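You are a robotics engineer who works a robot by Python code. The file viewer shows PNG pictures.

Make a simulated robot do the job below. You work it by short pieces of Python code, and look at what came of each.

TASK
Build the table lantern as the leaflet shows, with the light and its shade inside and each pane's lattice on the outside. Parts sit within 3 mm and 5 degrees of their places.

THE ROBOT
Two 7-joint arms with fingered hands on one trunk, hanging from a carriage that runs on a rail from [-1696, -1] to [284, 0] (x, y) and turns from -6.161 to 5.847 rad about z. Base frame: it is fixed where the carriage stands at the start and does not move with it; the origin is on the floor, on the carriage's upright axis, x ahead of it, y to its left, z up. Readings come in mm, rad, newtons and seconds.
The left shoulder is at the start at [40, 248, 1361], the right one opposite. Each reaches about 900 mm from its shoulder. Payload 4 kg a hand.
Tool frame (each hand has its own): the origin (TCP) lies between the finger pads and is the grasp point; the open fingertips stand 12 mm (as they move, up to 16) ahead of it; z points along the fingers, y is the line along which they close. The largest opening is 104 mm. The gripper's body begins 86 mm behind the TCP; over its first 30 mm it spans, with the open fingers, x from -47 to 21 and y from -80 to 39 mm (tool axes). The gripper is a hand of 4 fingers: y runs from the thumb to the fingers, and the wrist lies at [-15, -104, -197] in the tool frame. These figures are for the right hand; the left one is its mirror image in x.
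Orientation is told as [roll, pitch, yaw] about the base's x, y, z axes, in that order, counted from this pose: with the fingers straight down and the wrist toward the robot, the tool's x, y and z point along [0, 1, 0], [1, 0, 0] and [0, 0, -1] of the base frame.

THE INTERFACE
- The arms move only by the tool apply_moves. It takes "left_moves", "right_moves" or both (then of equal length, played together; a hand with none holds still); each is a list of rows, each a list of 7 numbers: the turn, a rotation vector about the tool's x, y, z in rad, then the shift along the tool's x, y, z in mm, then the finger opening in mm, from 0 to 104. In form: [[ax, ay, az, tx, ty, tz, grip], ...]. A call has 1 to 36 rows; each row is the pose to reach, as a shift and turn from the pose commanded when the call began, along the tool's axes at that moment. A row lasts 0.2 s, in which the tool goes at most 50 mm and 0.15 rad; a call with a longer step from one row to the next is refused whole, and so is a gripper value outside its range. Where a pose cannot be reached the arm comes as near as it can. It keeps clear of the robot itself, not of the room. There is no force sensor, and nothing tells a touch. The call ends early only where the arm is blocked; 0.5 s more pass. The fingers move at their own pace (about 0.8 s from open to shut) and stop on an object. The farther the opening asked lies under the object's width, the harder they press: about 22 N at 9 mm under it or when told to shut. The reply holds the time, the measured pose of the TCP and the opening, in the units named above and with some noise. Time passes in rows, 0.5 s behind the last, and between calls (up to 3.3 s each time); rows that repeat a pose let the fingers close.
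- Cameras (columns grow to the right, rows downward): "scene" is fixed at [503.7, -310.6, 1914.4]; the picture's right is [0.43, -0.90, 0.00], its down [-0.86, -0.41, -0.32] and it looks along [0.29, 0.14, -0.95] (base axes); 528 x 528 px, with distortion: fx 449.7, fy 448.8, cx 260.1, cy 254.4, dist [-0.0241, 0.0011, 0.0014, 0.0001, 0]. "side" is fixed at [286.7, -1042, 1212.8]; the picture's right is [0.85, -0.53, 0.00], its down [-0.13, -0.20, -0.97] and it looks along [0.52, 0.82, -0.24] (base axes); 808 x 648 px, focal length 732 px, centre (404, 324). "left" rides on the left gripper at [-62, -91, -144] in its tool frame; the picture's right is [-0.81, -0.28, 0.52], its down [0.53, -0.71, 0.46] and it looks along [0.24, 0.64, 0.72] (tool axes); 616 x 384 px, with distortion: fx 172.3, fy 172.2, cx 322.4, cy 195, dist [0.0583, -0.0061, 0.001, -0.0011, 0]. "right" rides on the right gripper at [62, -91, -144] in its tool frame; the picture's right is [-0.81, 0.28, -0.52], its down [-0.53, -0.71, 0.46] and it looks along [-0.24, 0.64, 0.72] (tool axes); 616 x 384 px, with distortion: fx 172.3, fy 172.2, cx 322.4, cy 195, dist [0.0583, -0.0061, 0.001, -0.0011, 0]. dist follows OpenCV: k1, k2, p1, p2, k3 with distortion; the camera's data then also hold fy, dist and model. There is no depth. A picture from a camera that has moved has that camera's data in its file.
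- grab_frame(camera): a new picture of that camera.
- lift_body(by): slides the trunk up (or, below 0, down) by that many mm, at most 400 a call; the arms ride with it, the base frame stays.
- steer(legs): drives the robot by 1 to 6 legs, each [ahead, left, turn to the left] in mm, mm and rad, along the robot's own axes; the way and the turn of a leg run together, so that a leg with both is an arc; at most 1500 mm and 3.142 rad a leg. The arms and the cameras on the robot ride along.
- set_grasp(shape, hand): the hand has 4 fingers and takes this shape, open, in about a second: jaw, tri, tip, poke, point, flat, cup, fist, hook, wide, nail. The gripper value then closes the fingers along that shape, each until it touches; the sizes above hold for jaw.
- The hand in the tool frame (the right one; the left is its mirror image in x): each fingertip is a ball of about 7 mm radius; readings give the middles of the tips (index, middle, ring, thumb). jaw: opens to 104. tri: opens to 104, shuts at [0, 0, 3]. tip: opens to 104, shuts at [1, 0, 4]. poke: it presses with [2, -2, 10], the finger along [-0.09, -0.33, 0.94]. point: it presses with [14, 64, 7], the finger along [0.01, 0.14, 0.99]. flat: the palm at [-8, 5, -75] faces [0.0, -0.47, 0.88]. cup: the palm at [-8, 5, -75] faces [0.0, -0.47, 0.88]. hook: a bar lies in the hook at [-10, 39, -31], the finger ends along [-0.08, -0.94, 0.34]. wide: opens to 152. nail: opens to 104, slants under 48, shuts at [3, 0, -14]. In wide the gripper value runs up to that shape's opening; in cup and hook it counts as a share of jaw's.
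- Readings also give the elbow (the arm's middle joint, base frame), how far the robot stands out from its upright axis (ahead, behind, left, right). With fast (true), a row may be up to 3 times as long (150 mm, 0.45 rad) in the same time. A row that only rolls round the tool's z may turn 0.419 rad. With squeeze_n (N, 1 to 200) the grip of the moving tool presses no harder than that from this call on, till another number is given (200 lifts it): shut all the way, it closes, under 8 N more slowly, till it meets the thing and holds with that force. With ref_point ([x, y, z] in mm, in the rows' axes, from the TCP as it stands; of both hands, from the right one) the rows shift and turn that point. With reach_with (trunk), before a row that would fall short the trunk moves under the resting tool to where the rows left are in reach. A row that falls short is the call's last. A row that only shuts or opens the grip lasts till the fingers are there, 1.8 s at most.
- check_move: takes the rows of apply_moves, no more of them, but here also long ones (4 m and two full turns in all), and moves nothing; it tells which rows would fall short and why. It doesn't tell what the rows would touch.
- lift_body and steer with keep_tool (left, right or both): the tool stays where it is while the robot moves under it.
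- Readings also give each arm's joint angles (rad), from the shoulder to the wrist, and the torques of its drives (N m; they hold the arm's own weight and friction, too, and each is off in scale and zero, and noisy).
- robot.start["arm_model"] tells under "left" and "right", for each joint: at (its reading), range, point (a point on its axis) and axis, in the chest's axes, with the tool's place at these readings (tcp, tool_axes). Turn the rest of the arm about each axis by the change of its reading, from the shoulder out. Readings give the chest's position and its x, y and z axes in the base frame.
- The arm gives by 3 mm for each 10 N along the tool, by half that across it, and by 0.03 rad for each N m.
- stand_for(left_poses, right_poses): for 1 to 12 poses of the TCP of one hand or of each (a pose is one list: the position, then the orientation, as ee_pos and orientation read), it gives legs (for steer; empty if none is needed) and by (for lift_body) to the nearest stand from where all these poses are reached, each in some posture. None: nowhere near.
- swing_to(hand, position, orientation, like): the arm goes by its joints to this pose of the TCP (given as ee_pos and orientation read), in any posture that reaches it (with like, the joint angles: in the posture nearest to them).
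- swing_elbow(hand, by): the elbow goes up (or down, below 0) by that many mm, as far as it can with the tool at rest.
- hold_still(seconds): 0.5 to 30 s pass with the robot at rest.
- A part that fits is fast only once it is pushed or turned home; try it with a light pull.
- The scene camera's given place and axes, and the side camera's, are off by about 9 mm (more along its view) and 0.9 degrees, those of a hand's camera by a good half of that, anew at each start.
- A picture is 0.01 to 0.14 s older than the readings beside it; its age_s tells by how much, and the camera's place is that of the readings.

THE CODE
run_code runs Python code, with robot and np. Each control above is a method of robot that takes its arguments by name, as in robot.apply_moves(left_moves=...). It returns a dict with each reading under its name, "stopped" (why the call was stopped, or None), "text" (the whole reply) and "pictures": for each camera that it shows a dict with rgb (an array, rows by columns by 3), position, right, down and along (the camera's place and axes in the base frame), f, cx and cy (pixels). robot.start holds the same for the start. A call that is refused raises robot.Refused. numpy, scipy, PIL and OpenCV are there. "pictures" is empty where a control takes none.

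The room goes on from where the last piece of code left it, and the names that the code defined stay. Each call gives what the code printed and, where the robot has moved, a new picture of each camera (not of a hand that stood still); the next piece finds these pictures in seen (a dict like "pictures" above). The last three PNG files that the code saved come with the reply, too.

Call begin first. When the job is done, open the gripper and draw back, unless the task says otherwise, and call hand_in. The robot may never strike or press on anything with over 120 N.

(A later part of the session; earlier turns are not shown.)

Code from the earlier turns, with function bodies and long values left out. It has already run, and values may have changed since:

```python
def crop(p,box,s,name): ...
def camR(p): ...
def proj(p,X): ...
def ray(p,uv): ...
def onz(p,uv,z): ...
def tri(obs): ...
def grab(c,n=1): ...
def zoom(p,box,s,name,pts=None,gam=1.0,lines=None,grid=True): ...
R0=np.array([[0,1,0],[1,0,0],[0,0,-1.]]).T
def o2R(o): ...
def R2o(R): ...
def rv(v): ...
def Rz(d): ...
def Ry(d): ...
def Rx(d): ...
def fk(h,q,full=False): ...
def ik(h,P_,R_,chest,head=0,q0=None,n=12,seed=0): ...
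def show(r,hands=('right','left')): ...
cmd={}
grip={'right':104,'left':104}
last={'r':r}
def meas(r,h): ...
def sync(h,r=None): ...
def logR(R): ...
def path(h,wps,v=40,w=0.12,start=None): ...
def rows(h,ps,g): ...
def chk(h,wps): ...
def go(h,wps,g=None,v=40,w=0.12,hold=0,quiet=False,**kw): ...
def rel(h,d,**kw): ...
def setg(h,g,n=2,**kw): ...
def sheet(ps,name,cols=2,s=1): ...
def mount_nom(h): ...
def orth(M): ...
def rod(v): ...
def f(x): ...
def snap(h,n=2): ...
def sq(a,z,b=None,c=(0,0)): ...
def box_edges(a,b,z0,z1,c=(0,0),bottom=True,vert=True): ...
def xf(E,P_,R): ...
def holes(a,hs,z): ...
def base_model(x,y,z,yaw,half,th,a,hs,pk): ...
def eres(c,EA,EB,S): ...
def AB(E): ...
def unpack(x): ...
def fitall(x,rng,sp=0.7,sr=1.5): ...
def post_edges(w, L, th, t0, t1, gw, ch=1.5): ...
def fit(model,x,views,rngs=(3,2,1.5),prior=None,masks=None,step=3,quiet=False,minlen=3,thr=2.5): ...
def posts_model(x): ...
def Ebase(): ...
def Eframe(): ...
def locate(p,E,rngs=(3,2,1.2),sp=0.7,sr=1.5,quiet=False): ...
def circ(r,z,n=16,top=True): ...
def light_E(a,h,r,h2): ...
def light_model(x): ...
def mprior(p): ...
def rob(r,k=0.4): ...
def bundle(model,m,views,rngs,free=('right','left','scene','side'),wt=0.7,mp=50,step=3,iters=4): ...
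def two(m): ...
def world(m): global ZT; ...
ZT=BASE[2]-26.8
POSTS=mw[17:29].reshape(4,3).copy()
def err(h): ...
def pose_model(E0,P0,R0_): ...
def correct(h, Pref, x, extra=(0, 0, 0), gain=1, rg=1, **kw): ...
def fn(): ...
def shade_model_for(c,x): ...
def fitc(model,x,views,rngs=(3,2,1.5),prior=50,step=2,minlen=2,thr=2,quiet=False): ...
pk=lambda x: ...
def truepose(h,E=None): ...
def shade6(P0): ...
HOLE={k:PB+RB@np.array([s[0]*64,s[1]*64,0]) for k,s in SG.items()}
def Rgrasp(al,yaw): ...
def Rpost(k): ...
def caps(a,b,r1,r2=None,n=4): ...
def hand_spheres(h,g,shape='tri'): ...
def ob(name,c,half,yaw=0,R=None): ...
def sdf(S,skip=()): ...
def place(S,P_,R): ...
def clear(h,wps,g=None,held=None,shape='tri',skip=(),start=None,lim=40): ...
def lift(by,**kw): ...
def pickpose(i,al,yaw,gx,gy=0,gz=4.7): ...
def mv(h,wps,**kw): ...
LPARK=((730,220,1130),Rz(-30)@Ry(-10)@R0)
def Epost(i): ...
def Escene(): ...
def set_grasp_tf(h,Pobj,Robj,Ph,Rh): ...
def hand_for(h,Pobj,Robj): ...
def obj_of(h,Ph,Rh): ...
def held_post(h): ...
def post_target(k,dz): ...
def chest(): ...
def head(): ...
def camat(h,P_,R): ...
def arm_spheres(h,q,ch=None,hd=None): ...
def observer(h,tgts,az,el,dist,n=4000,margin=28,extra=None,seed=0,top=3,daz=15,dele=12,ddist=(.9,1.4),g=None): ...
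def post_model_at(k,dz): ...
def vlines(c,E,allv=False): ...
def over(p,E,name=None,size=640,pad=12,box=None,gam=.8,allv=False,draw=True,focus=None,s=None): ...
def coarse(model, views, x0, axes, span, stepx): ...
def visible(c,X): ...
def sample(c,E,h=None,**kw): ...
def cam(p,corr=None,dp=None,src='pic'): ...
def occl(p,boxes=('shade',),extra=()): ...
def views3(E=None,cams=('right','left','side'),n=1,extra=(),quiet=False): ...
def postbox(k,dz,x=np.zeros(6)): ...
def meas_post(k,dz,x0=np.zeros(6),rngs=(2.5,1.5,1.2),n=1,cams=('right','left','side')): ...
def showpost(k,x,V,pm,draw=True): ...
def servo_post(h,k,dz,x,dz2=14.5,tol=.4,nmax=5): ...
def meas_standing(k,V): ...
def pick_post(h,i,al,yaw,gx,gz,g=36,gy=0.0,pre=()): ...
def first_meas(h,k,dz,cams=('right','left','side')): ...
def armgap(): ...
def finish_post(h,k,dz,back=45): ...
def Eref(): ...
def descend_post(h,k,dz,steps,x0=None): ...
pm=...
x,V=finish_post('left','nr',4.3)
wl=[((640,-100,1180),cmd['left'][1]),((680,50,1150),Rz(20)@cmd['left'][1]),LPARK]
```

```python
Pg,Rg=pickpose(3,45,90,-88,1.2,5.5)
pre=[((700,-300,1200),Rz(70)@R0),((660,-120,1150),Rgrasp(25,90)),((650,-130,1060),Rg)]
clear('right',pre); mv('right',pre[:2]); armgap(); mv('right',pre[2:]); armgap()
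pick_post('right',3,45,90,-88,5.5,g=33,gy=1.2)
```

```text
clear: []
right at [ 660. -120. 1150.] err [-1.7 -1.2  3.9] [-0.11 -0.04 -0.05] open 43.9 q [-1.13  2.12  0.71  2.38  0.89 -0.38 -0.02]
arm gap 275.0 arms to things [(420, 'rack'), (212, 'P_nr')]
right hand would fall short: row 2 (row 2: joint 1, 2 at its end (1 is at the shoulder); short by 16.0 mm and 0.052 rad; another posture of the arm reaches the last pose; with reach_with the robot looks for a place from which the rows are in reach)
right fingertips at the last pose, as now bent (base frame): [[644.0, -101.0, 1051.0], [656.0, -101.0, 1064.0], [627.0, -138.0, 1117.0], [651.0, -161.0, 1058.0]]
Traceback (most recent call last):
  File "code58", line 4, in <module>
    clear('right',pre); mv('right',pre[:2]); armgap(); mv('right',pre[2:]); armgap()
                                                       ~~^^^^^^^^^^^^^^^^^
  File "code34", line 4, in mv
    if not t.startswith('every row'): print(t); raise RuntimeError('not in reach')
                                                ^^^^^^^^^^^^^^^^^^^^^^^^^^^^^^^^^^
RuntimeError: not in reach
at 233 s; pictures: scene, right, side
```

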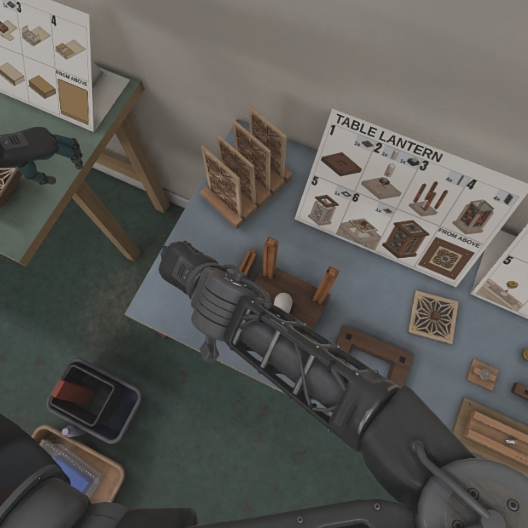

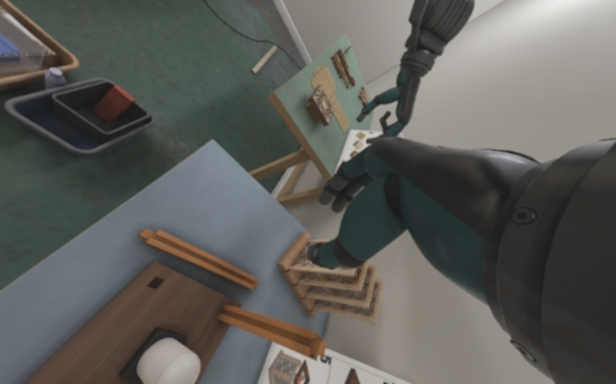

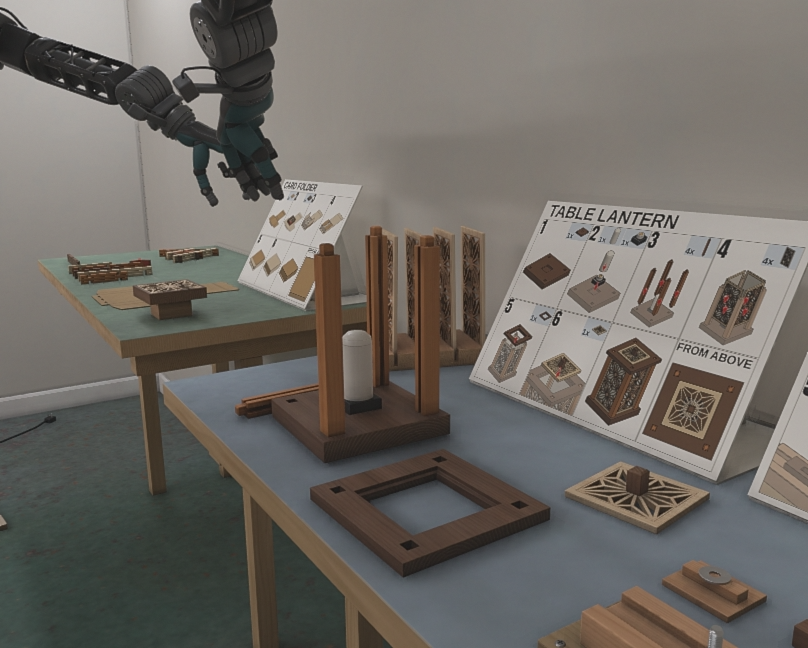

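```python
def elbow(h,by):
    r=robot.swing_elbow(hand=h,by=by); last['r']=r; print('elbow',r[h+'_elbow'],r[h+'_joint angles'],'err',err(h),r['stopped']); armgap()
print(last['r']['right_elbow']); elbow('right',-200)
mv('right',pre[2:]); armgap()
pick_post('right',3,45,90,-88,5.5,g=33,gy=1.2); armgap()
```

```text
[479.7, -514.2, 1510.5]
elbow [480.8, -513.2, 1506.4] [-1.145, 2.112, 0.73, 2.381, 0.902, -0.387, -0.038] err [-1.9 -0.9  3.7] None
arm gap 275.0 arms to things [(420, 'rack'), (212, 'P_nr')]
right hand would fall short: row 2 (row 2: joint 1, 2 at its end (1 is at the shoulder); short by 16.0 mm and 0.052 rad; another posture of the arm reaches the last pose; with reach_with the robot looks for a place from which the rows are in reach)
right fingertips at the last pose, as now bent (base frame): [[644.0, -101.0, 1051.0], [656.0, -101.0, 1064.0], [627.0, -138.0, 1117.0], [651.0, -161.0, 1058.0]]
Traceback (most recent call last):
  File "code59", line 5, in <module>
    mv('right',pre[2:]); armgap()
    ~~^^^^^^^^^^^^^^^^^
  File "code34", line 4, in mv
    if not t.startswith('every row'): print(t); raise RuntimeError('not in reach')
                                                ^^^^^^^^^^^^^^^^^^^^^^^^^^^^^^^^^^
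RuntimeError: not in reach
at 234 s; pictures: scene, side
```

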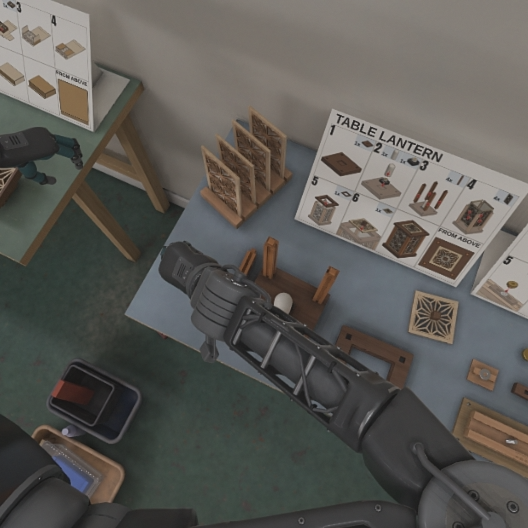

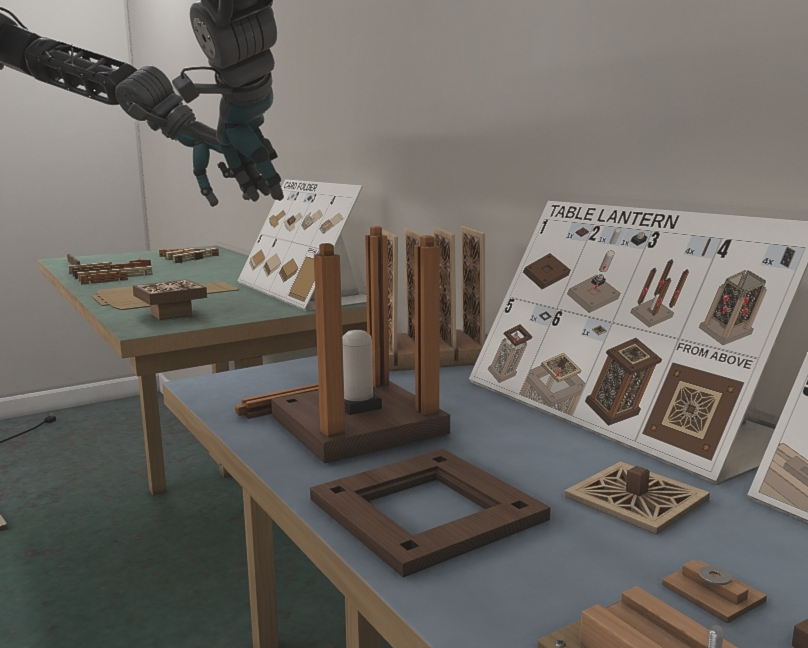

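```python
def simswing(h,q0,q1):
    worst={}
    for t in np.linspace(0,1,25):
        q=np.array(q0)*(1-t)+np.array(q1)*t; p,R=fk(h,q); p=Rz(head())@p+chest(); R=Rz(head())@R
        for k,v in sdf(np.r_[place(hand_spheres(h,grip[h]),p,R),arm_spheres(h,q)]).items(): worst[k]=min(worst.get(k,1e9),round(v))
    print('swing clear',sorted(worst.items(),key=lambda a:a[1])[:3])
def swing(h,P_,R_,like):
    r=robot.swing_to(hand=h,position=[float(v) for v in P_],orientation=[float(v) for v in R2o(R_)],like=[float(v) for v in like]); last['r']=r; cmd[h]=(np.array(P_,float),R_)
    print('swing',r['stopped'],'err',err(h),r[h+'_joint angles'],r[h+'_elbow']); return r
Ps,Rs=np.array([740,-90,1230.]),Rgrasp(20,85)
mv('right',[(Ps,Rs)])
o=ik('right',Ps,Rs,chest(),q0=[0.5,1.1,-1,2.1,.5,-.5,-.5],n=1); print(o)
simswing('right',last['r']['right_joint angles'],o[0][1])
```

```text
right at [ 740.  -90. 1230.] err [-3.1 -1.   2.1] [-0.17 -0.05  0.01] open 43.9 q [-0.9   2.37  0.73  2.14  1.76 -0.32 -0.45]
[(np.float64(0.3857561795764317), array([ 1.03,  0.92, -1.07,  2.13,  1.31, -1.03, -0.5 ]), array([ 494.25, -489.07, 1350.56]))]
swing clear [('P_fl', 95), ('P_fr', 97), ('P_nr', 129)]
at 235 s; pictures: scene, right, side
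```

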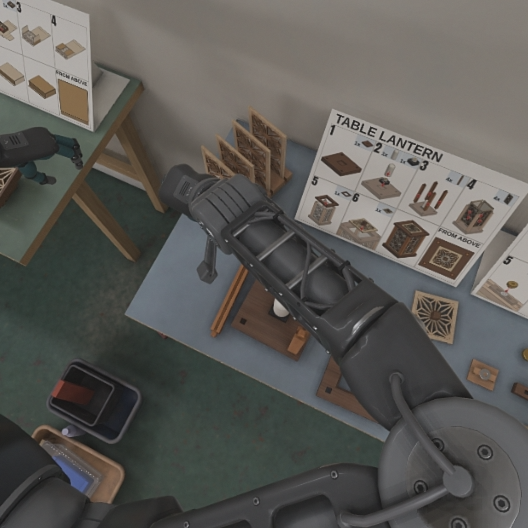

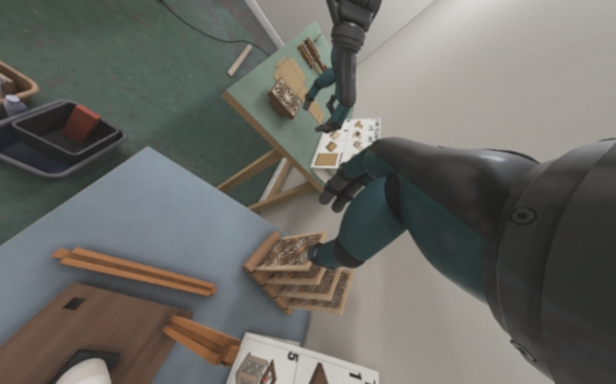

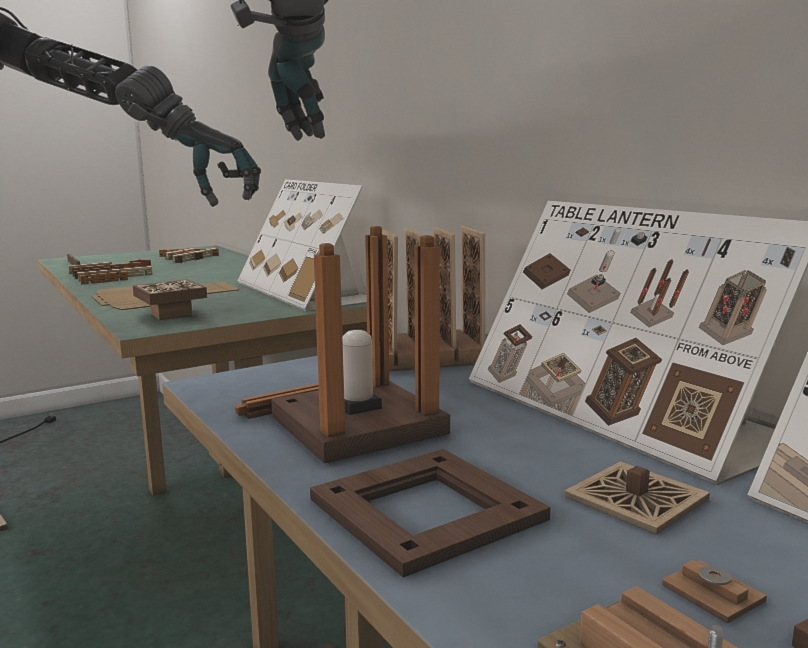

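```python
swing('right',Ps,Rs,o[0][1])
w=[((680,-110,1130),Rgrasp(30,90)),pre[2]]; clear('right',w); mv('right',w); armgap()
pick_post('right',3,45,90,-88,5.5,g=33,gy=1.2); armgap()
```

```text
swing None err [ 0.1 -0.2  0.3] [0.991, 0.908, -1.028, 2.131, 1.292, -1.052, -0.501] [494.7, -487.4, 1343.7]
clear: []
right at [ 650. -130. 1060.] err [ 1.1 -1.   0.1] [ 0.23 -0.03  0.12] open 43.9 q [ 0.34  1.17 -1.13  2.32  0.18 -0.46 -0.33]
arm gap 298.0 arms to things [(418, 'rack'), (126, 'P_nr')]
clear: [(('hand', 'table'), (0.7, [613.0, -151.0, 878.0])), (('hand', 'base'), (3.8, [613.0, -151.0, 887.0])), (('hand', 'post3'), (3.8, [613.0, -151.0, 878.0]))]
right at [ 613.15 -150.73  912.93] err [-1.35 -0.27  0.07] [ 0.23 -0.03  0.12] open 33.1 q [-0.05  0.97 -0.98  1.95 -0.25 -0.17 -0.22]
[ 2.26 -1.13 12.57]
at grasp [-0.27  1.27  0.02]
right at [ 611.31 -149.65  877.36] err [ 0.09 -0.45  0.14] [ 0.23 -0.03  0.12] open 16.4 q [-0.08  0.89 -0.96  1.82 -0.29 -0.11 -0.24]
[[8.5, 14.6, 4.5], [-7.7, 14.7, 4.3], [-25.1, -5.7, -63.3], [0.5, -16.1, 3.2]]
right at [ 611.31 -149.65  917.36] err [-0.11 -1.45  1.14] [ 0.23  0.14 -0.05] open 16.4 q [-0.04  0.98 -0.99  1.97 -0.24 -0.19 -0.22]
[[8.5, 14.6, 4.5], [-8.4, 16.3, 3.8], [-25.3, -5.3, -64.2], [0.5, -16.1, 3.2]]
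arm gap 371.0 arms to things [(418, 'rack'), (113, 'P_nr')]
at 250 s; pictures: scene, right, side, v23.png
```

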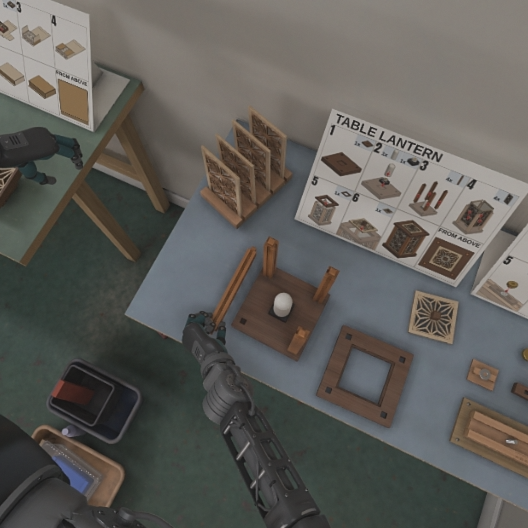

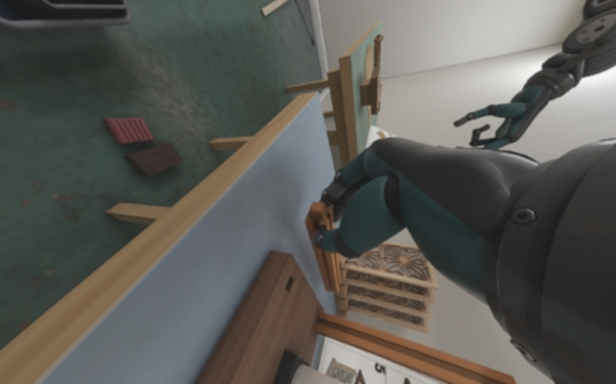

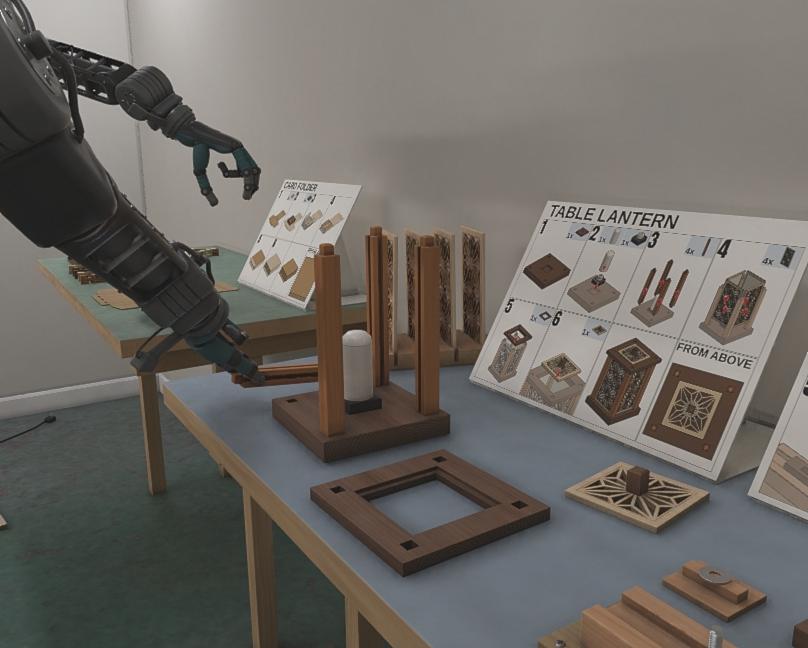

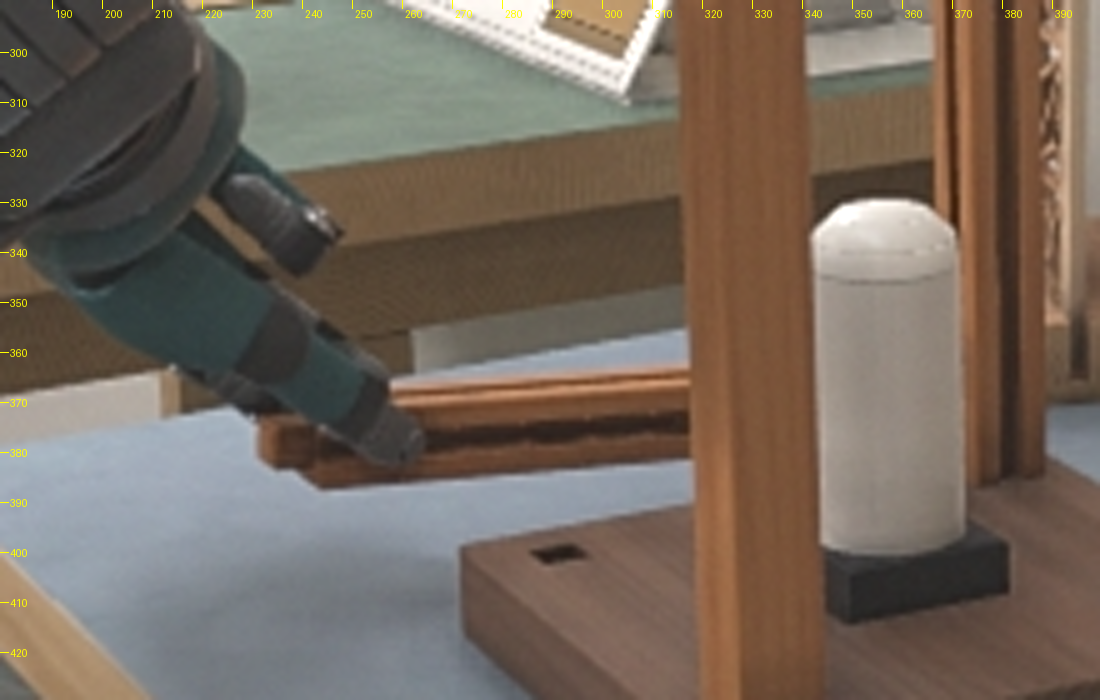

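```python
Pt,Rt=hand_for('right',*post_target('nl',40))
Rm=Ry(45)@cmd['right'][1]
w=[((615,-125,1020),Ry(10)@cmd['right'][1]),((625,-125,1130),Rm),((645,-150,1170),Rt),(Pt+[0,0,35],Rt),(Pt,Rt)]
clear('right',w,held=held_post('right'),lim=60); print(chk('right',w))
```

```text
clear: [(('held', 'base'), (24.1, [651.0, -201.0, 1120.0])), (('hand', 'base'), (33.8, [612.0, -147.0, 927.0])), (('held', 'P_fl'), (36.4, [612.0, -147.0, 927.0])), (('held', 'table'), (42.6, [612.0, -147.0, 927.0])), (('hand', 'P_fl'), (42.8, [651.0, -201.0, 1120.0])), (('held', 'shade'), (46.8, [651.0, -201.0, 1155.0])), (('hand', 'table'), (49.5, [612.0, -147.0, 927.0]))]
every row is in reach
right fingertips at the last pose, as now bent (base frame): [[643.0, -185.0, 1122.0], [654.0, -185.0, 1111.0], [714.0, -209.0, 1148.0], [648.0, -216.0, 1117.0]]
at 250 s; pictures: scene, side
```

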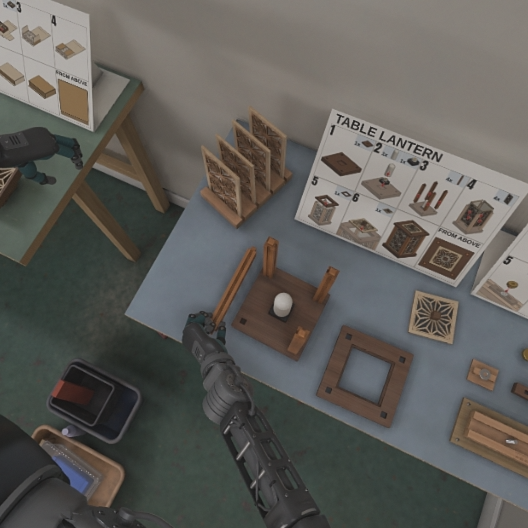

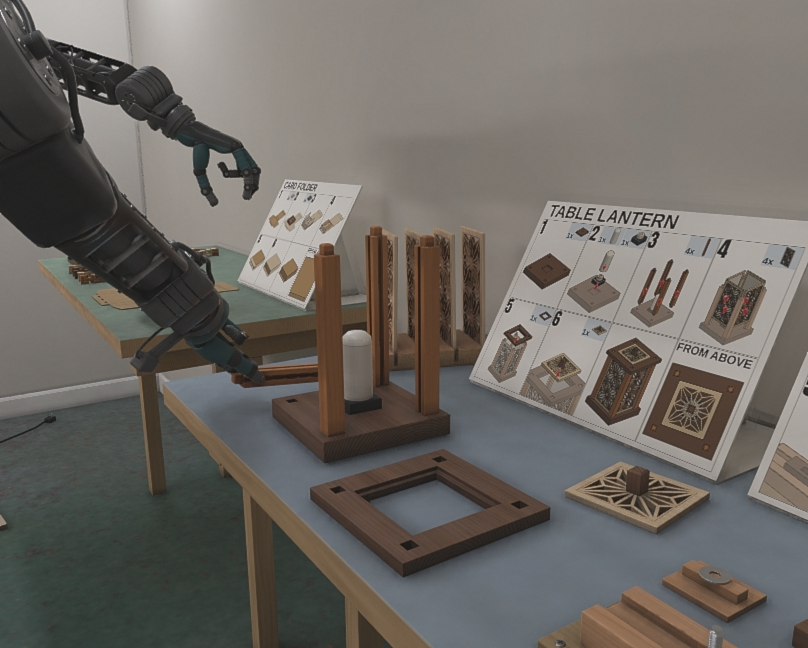

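```python
mv('right',w[:2],v=25,w=.08); armgap()
mv('right',w[2:3],v=25,w=.08); armgap()
mv('right',w[3:],v=15,w=.08,hold=2); armgap()
hp=place(held_post('right'),*cmd['right'])
low=np.r_[hp,hp-[0,0,40,0],place(hand_spheres('right',44),cmd['right'][0]-[0,0,40],cmd['right'][1])]
O=observer('left',[HOLE['nl'],HOLE['nl']+[0,0,200],HOLE['fl']+[0,0,220],HOLE['nr'],HOLE['fl']],-50,30,240,extra=low,daz=20,dele=12,n=8000,margin=35)
```

```text
right at [ 625. -125. 1130.] err [-0.3 -0.3 -2.6] [0.05 0.07 0.07] open 16.4 q [ 0.94  1.1  -1.28  2.19  1.58 -0.95 -0.66]
arm gap 289.0 arms to things [(419, 'rack'), (181, 'P_nr')]
right at [ 645. -150. 1170.] err [0.2 1.  0.4] [-0.19  0.13 -0.03] open 16.4 q [ 1.02  0.84 -1.24  1.61  2.19 -1.52 -0.59]
arm gap 299.0 arms to things [(419, 'rack'), (156, 'P_fl')]
right at [ 650.85 -200.53 1119.57] err [-0.05  0.33  0.13] [-0.25  0.08  0.08] open 16.4 q [ 0.97  0.88 -1.27  1.49  2.17 -1.55 -0.76]
arm gap 348.0 arms to things [(419, 'rack'), (102, 'P_fr')]
obs [698.1  -97.19 964.41] [ -3.42 -35.44 -28.62] clear 65 D 227 az -50 el 39 marg 0.73
obs [ 689.65 -109.76  946.17] [  5.99 -42.34 -45.16] clear 56 D 218 az -51 el 27 marg 0.73
obs [665.08 -84.07 942.57] [ 25.01 -21.57 -44.49] clear 60 D 226 az -39 el 31 marg 0.68
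at 258 s; pictures: scene, right, side
```

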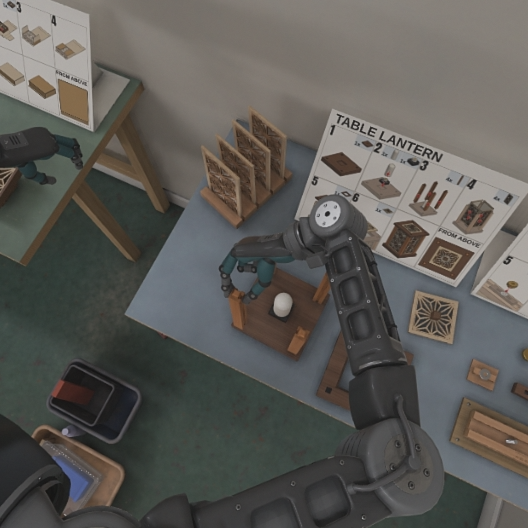

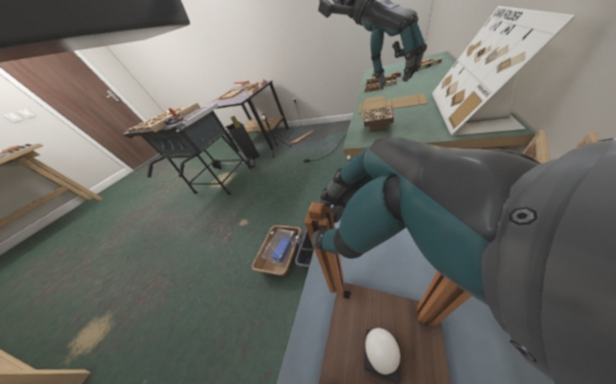

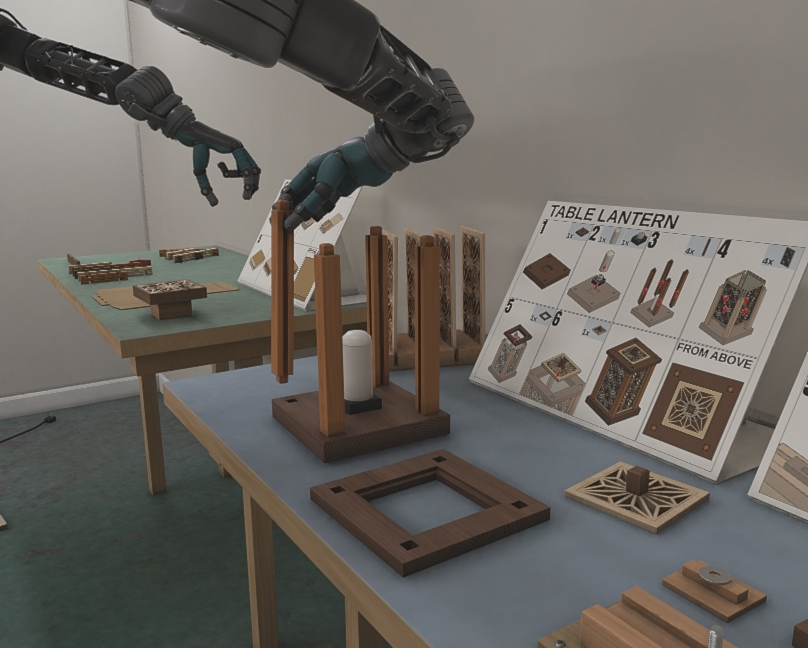

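```python
wl=[((700,30,1020),O[2][1]),O[2]]; clear('left',wl); mv('left',wl,hold=2)
x,V,pm=first_meas('right','nl',40); showpost('nl',x,V,pm)
```

```text
clear: []
left at [665.08 -84.07 942.57] err [-3.68 -2.73 -2.77] [-0.23  0.03  0.18] open 43.8 q [ 0.64  0.29 -1.75  1.66 -0.57 -1.14  1.21]
true-cmd [ 0.14  1.18 -0.97] [-4.81  1.41  0.54] meas-cmd [-0.11  1.01 -0.07] n 82 med 0.13
true-cmd [-4.58 -2.53 -3.58] [-5.6   0.35  3.76] meas-cmd [-3.3  -3.38 -3.35] n 274 med 0.17
coarse [-12.1   -1.7   -0.96  -1.55   3.61   0.  ]
fit [-12.06  -2.09  -0.24  -1.7    3.74  -0.06] sd [0.04 0.04 0.07 0.02 0.02 0.08] n [155, 302, 304] med 0.19
at 261 s; pictures: scene, left, side, v24.png
```

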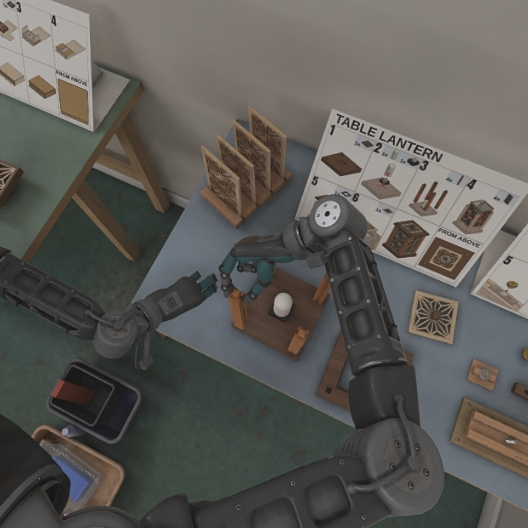

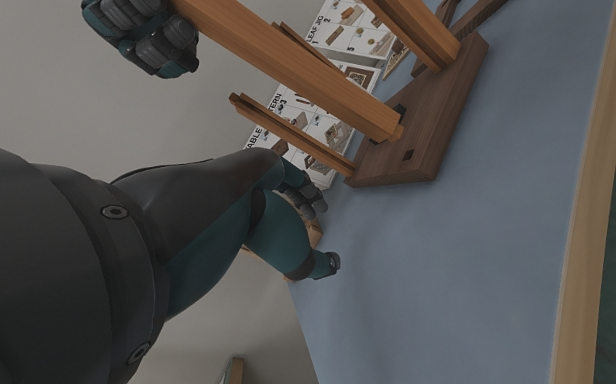

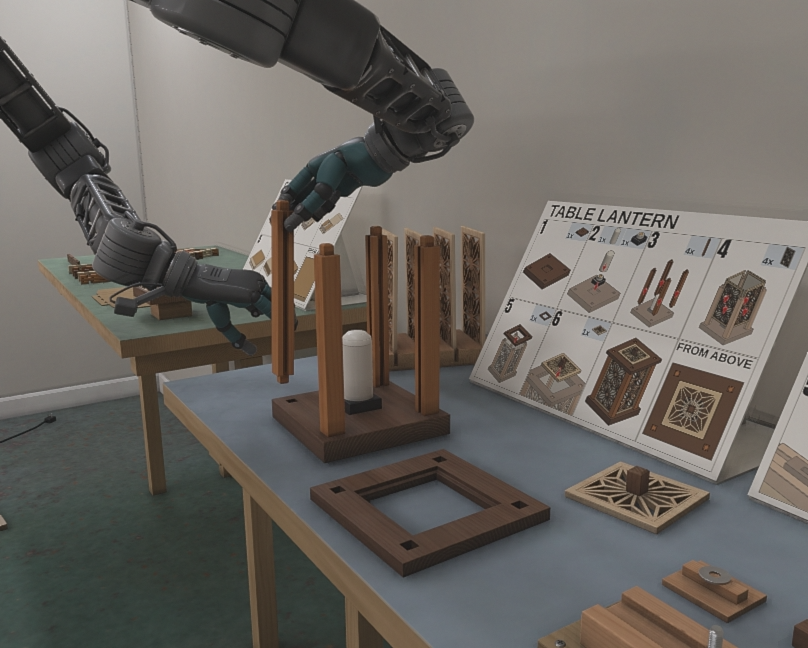

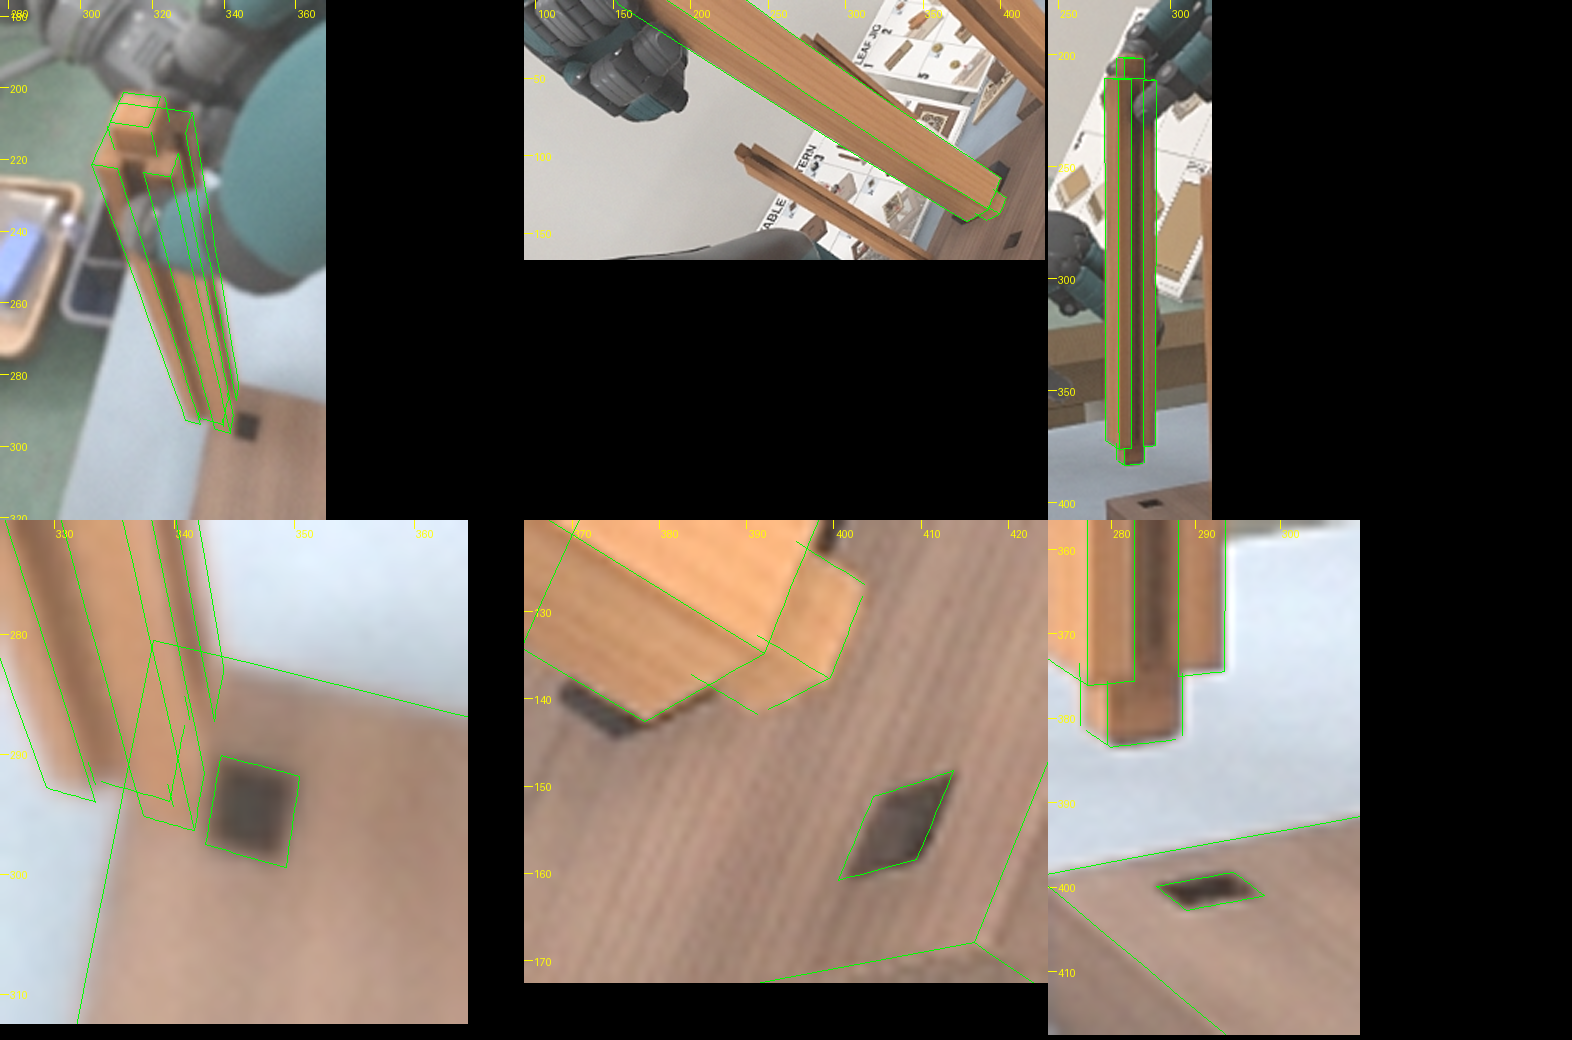

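```python
correct('right',HOLE['nl']+[0,0,40],x,extra=(0,0,-10),v=3,w=.015,hold=1,quiet=True)
x,V,pm=meas_post('nl',30,rngs=(4,3,2,1.5,1.2))
x,V,pm=servo_post('right','nl',30,x)
clear('right',[(cmd['right'][0]-[0,0,18],cmd['right'][1])],g=44)
showpost('nl',x,V,pm)
```

```text
fit [-1.74  1.02 -0.21  0.25  0.05  0.16] sd [0.04 0.04 0.07 0.02 0.02 0.09] n [161, 297, 314] med 0.17
fit [ 1.21  0.59 -0.77  0.21  0.14  0.18] sd [0.04 0.04 0.07 0.02 0.02 0.09] n [161, 293, 311] med 0.17
fit [-2.76 -0.71 -0.5  -0.28  0.52  0.38] sd [0.04 0.04 0.08 0.02 0.02 0.09] n [165, 277, 314] med 0.18
fit [-2.24 -0.05  0.58 -0.23  1.12  0.4 ] sd [0.04 0.04 0.08 0.02 0.02 0.09] n [149, 291, 312] med 0.17
fit [-0.23 -1.23  0.1  -0.25  1.07  0.36] sd [0.04 0.04 0.08 0.02 0.02 0.09] n [153, 289, 310] med 0.18
fit [-0.74 -0.19  0.07 -0.23  1.1   0.56] sd [0.04 0.04 0.08 0.02 0.02 0.09] n [157, 292, 312] med 0.18
fit [ 0.05  0.15  0.82 -0.25  1.13  0.64] sd [0.04 0.04 0.07 0.02 0.02 0.09] n [160, 297, 313] med 0.17
clear: [(('hand', 'P_fl'), (14.1, [655.0, -203.0, 1078.0]))]
at 266 s; pictures: scene, right, side, v25.png
```

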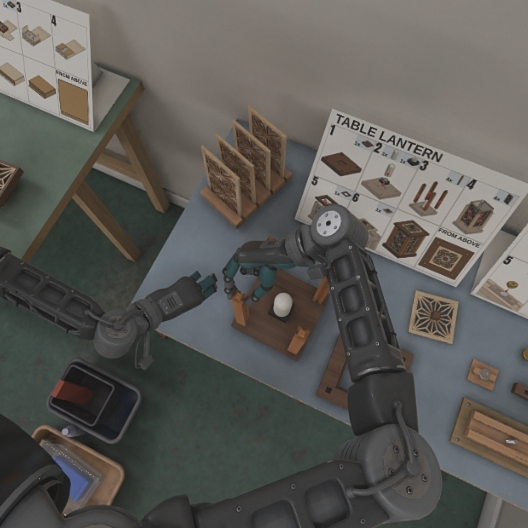

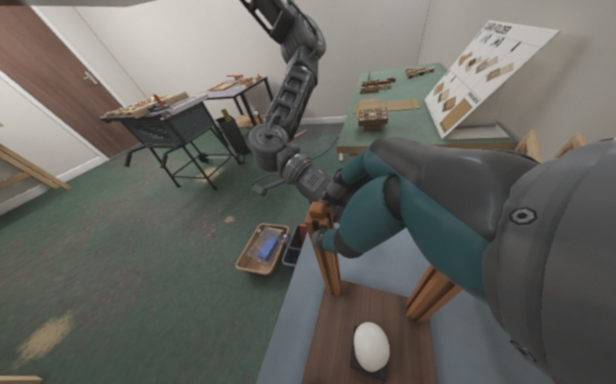

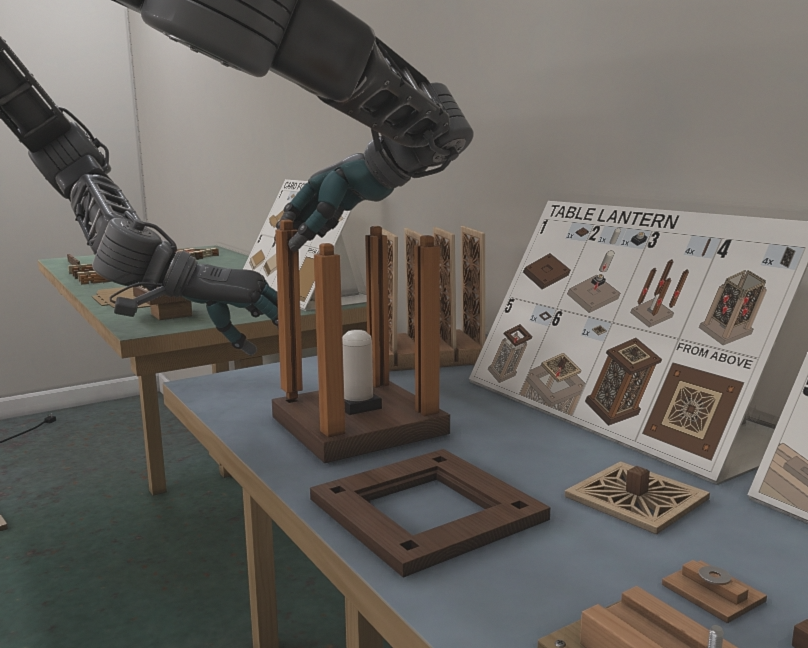

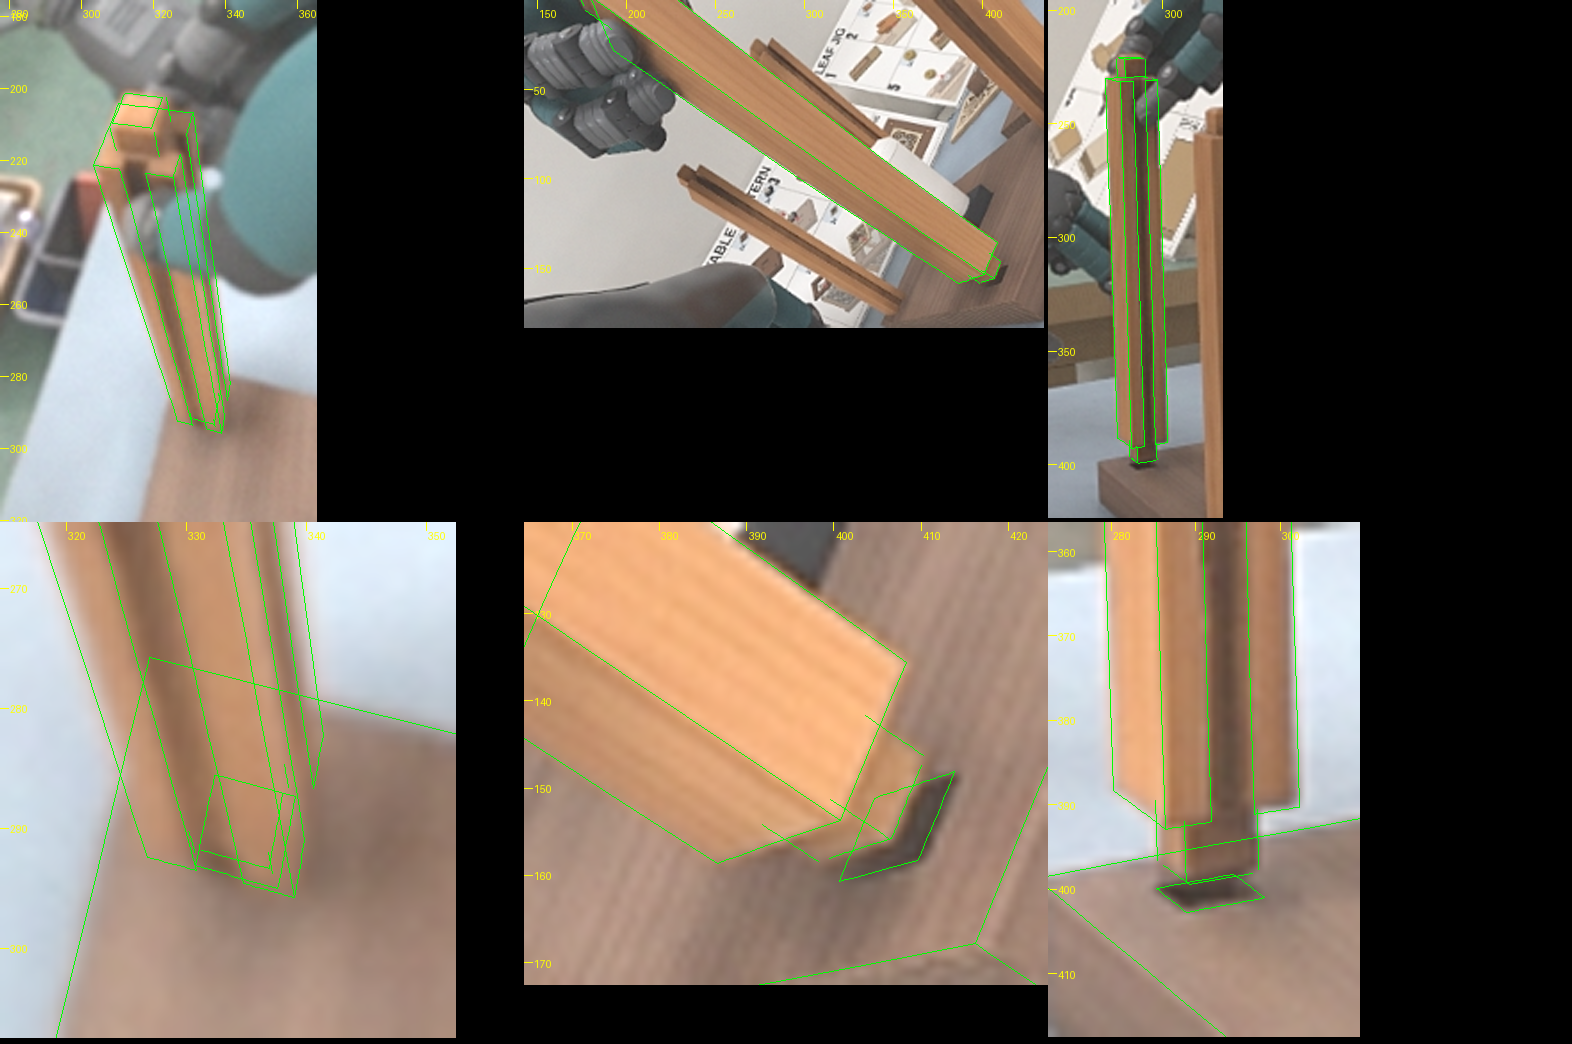

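```python
x,V,pm=descend_post('right','nl',15.3,[3,3.5],x)
if x[2]<1.5:
    correct('right',HOLE['nl']+[0,0,8.8],np.r_[0,0,0,x[3:]],rg=.7,hold=1,quiet=True)
    x,V,pm=descend_post('right','nl',8.8,[2,3],x)
showpost('nl',x,V,pm)
```

```text
fit [2.42 3.38 0.22 0.74 0.56 0.15] sd [0.04 0.04 0.08 0.02 0.02 0.09] n [156, 299, 311] med 0.17
  dz cmd 12.3 actual 12.5 err [0.79 0.74 0.5 ] tq [14.06, 4.78, 8.56, 2.47]
fit [ 1.94  3.53  3.67  0.44  0.72 -0.34] sd [0.04 0.04 0.07 0.02 0.02 0.09] n [162, 301, 310] med 0.16
  dz cmd 8.8 actual 12.5 err [1.09 1.44 3.2 ] tq [12.42, 4.82, 6.85, 2.09]
not going in
at 269 s; pictures: scene, right, side, v26.png
```

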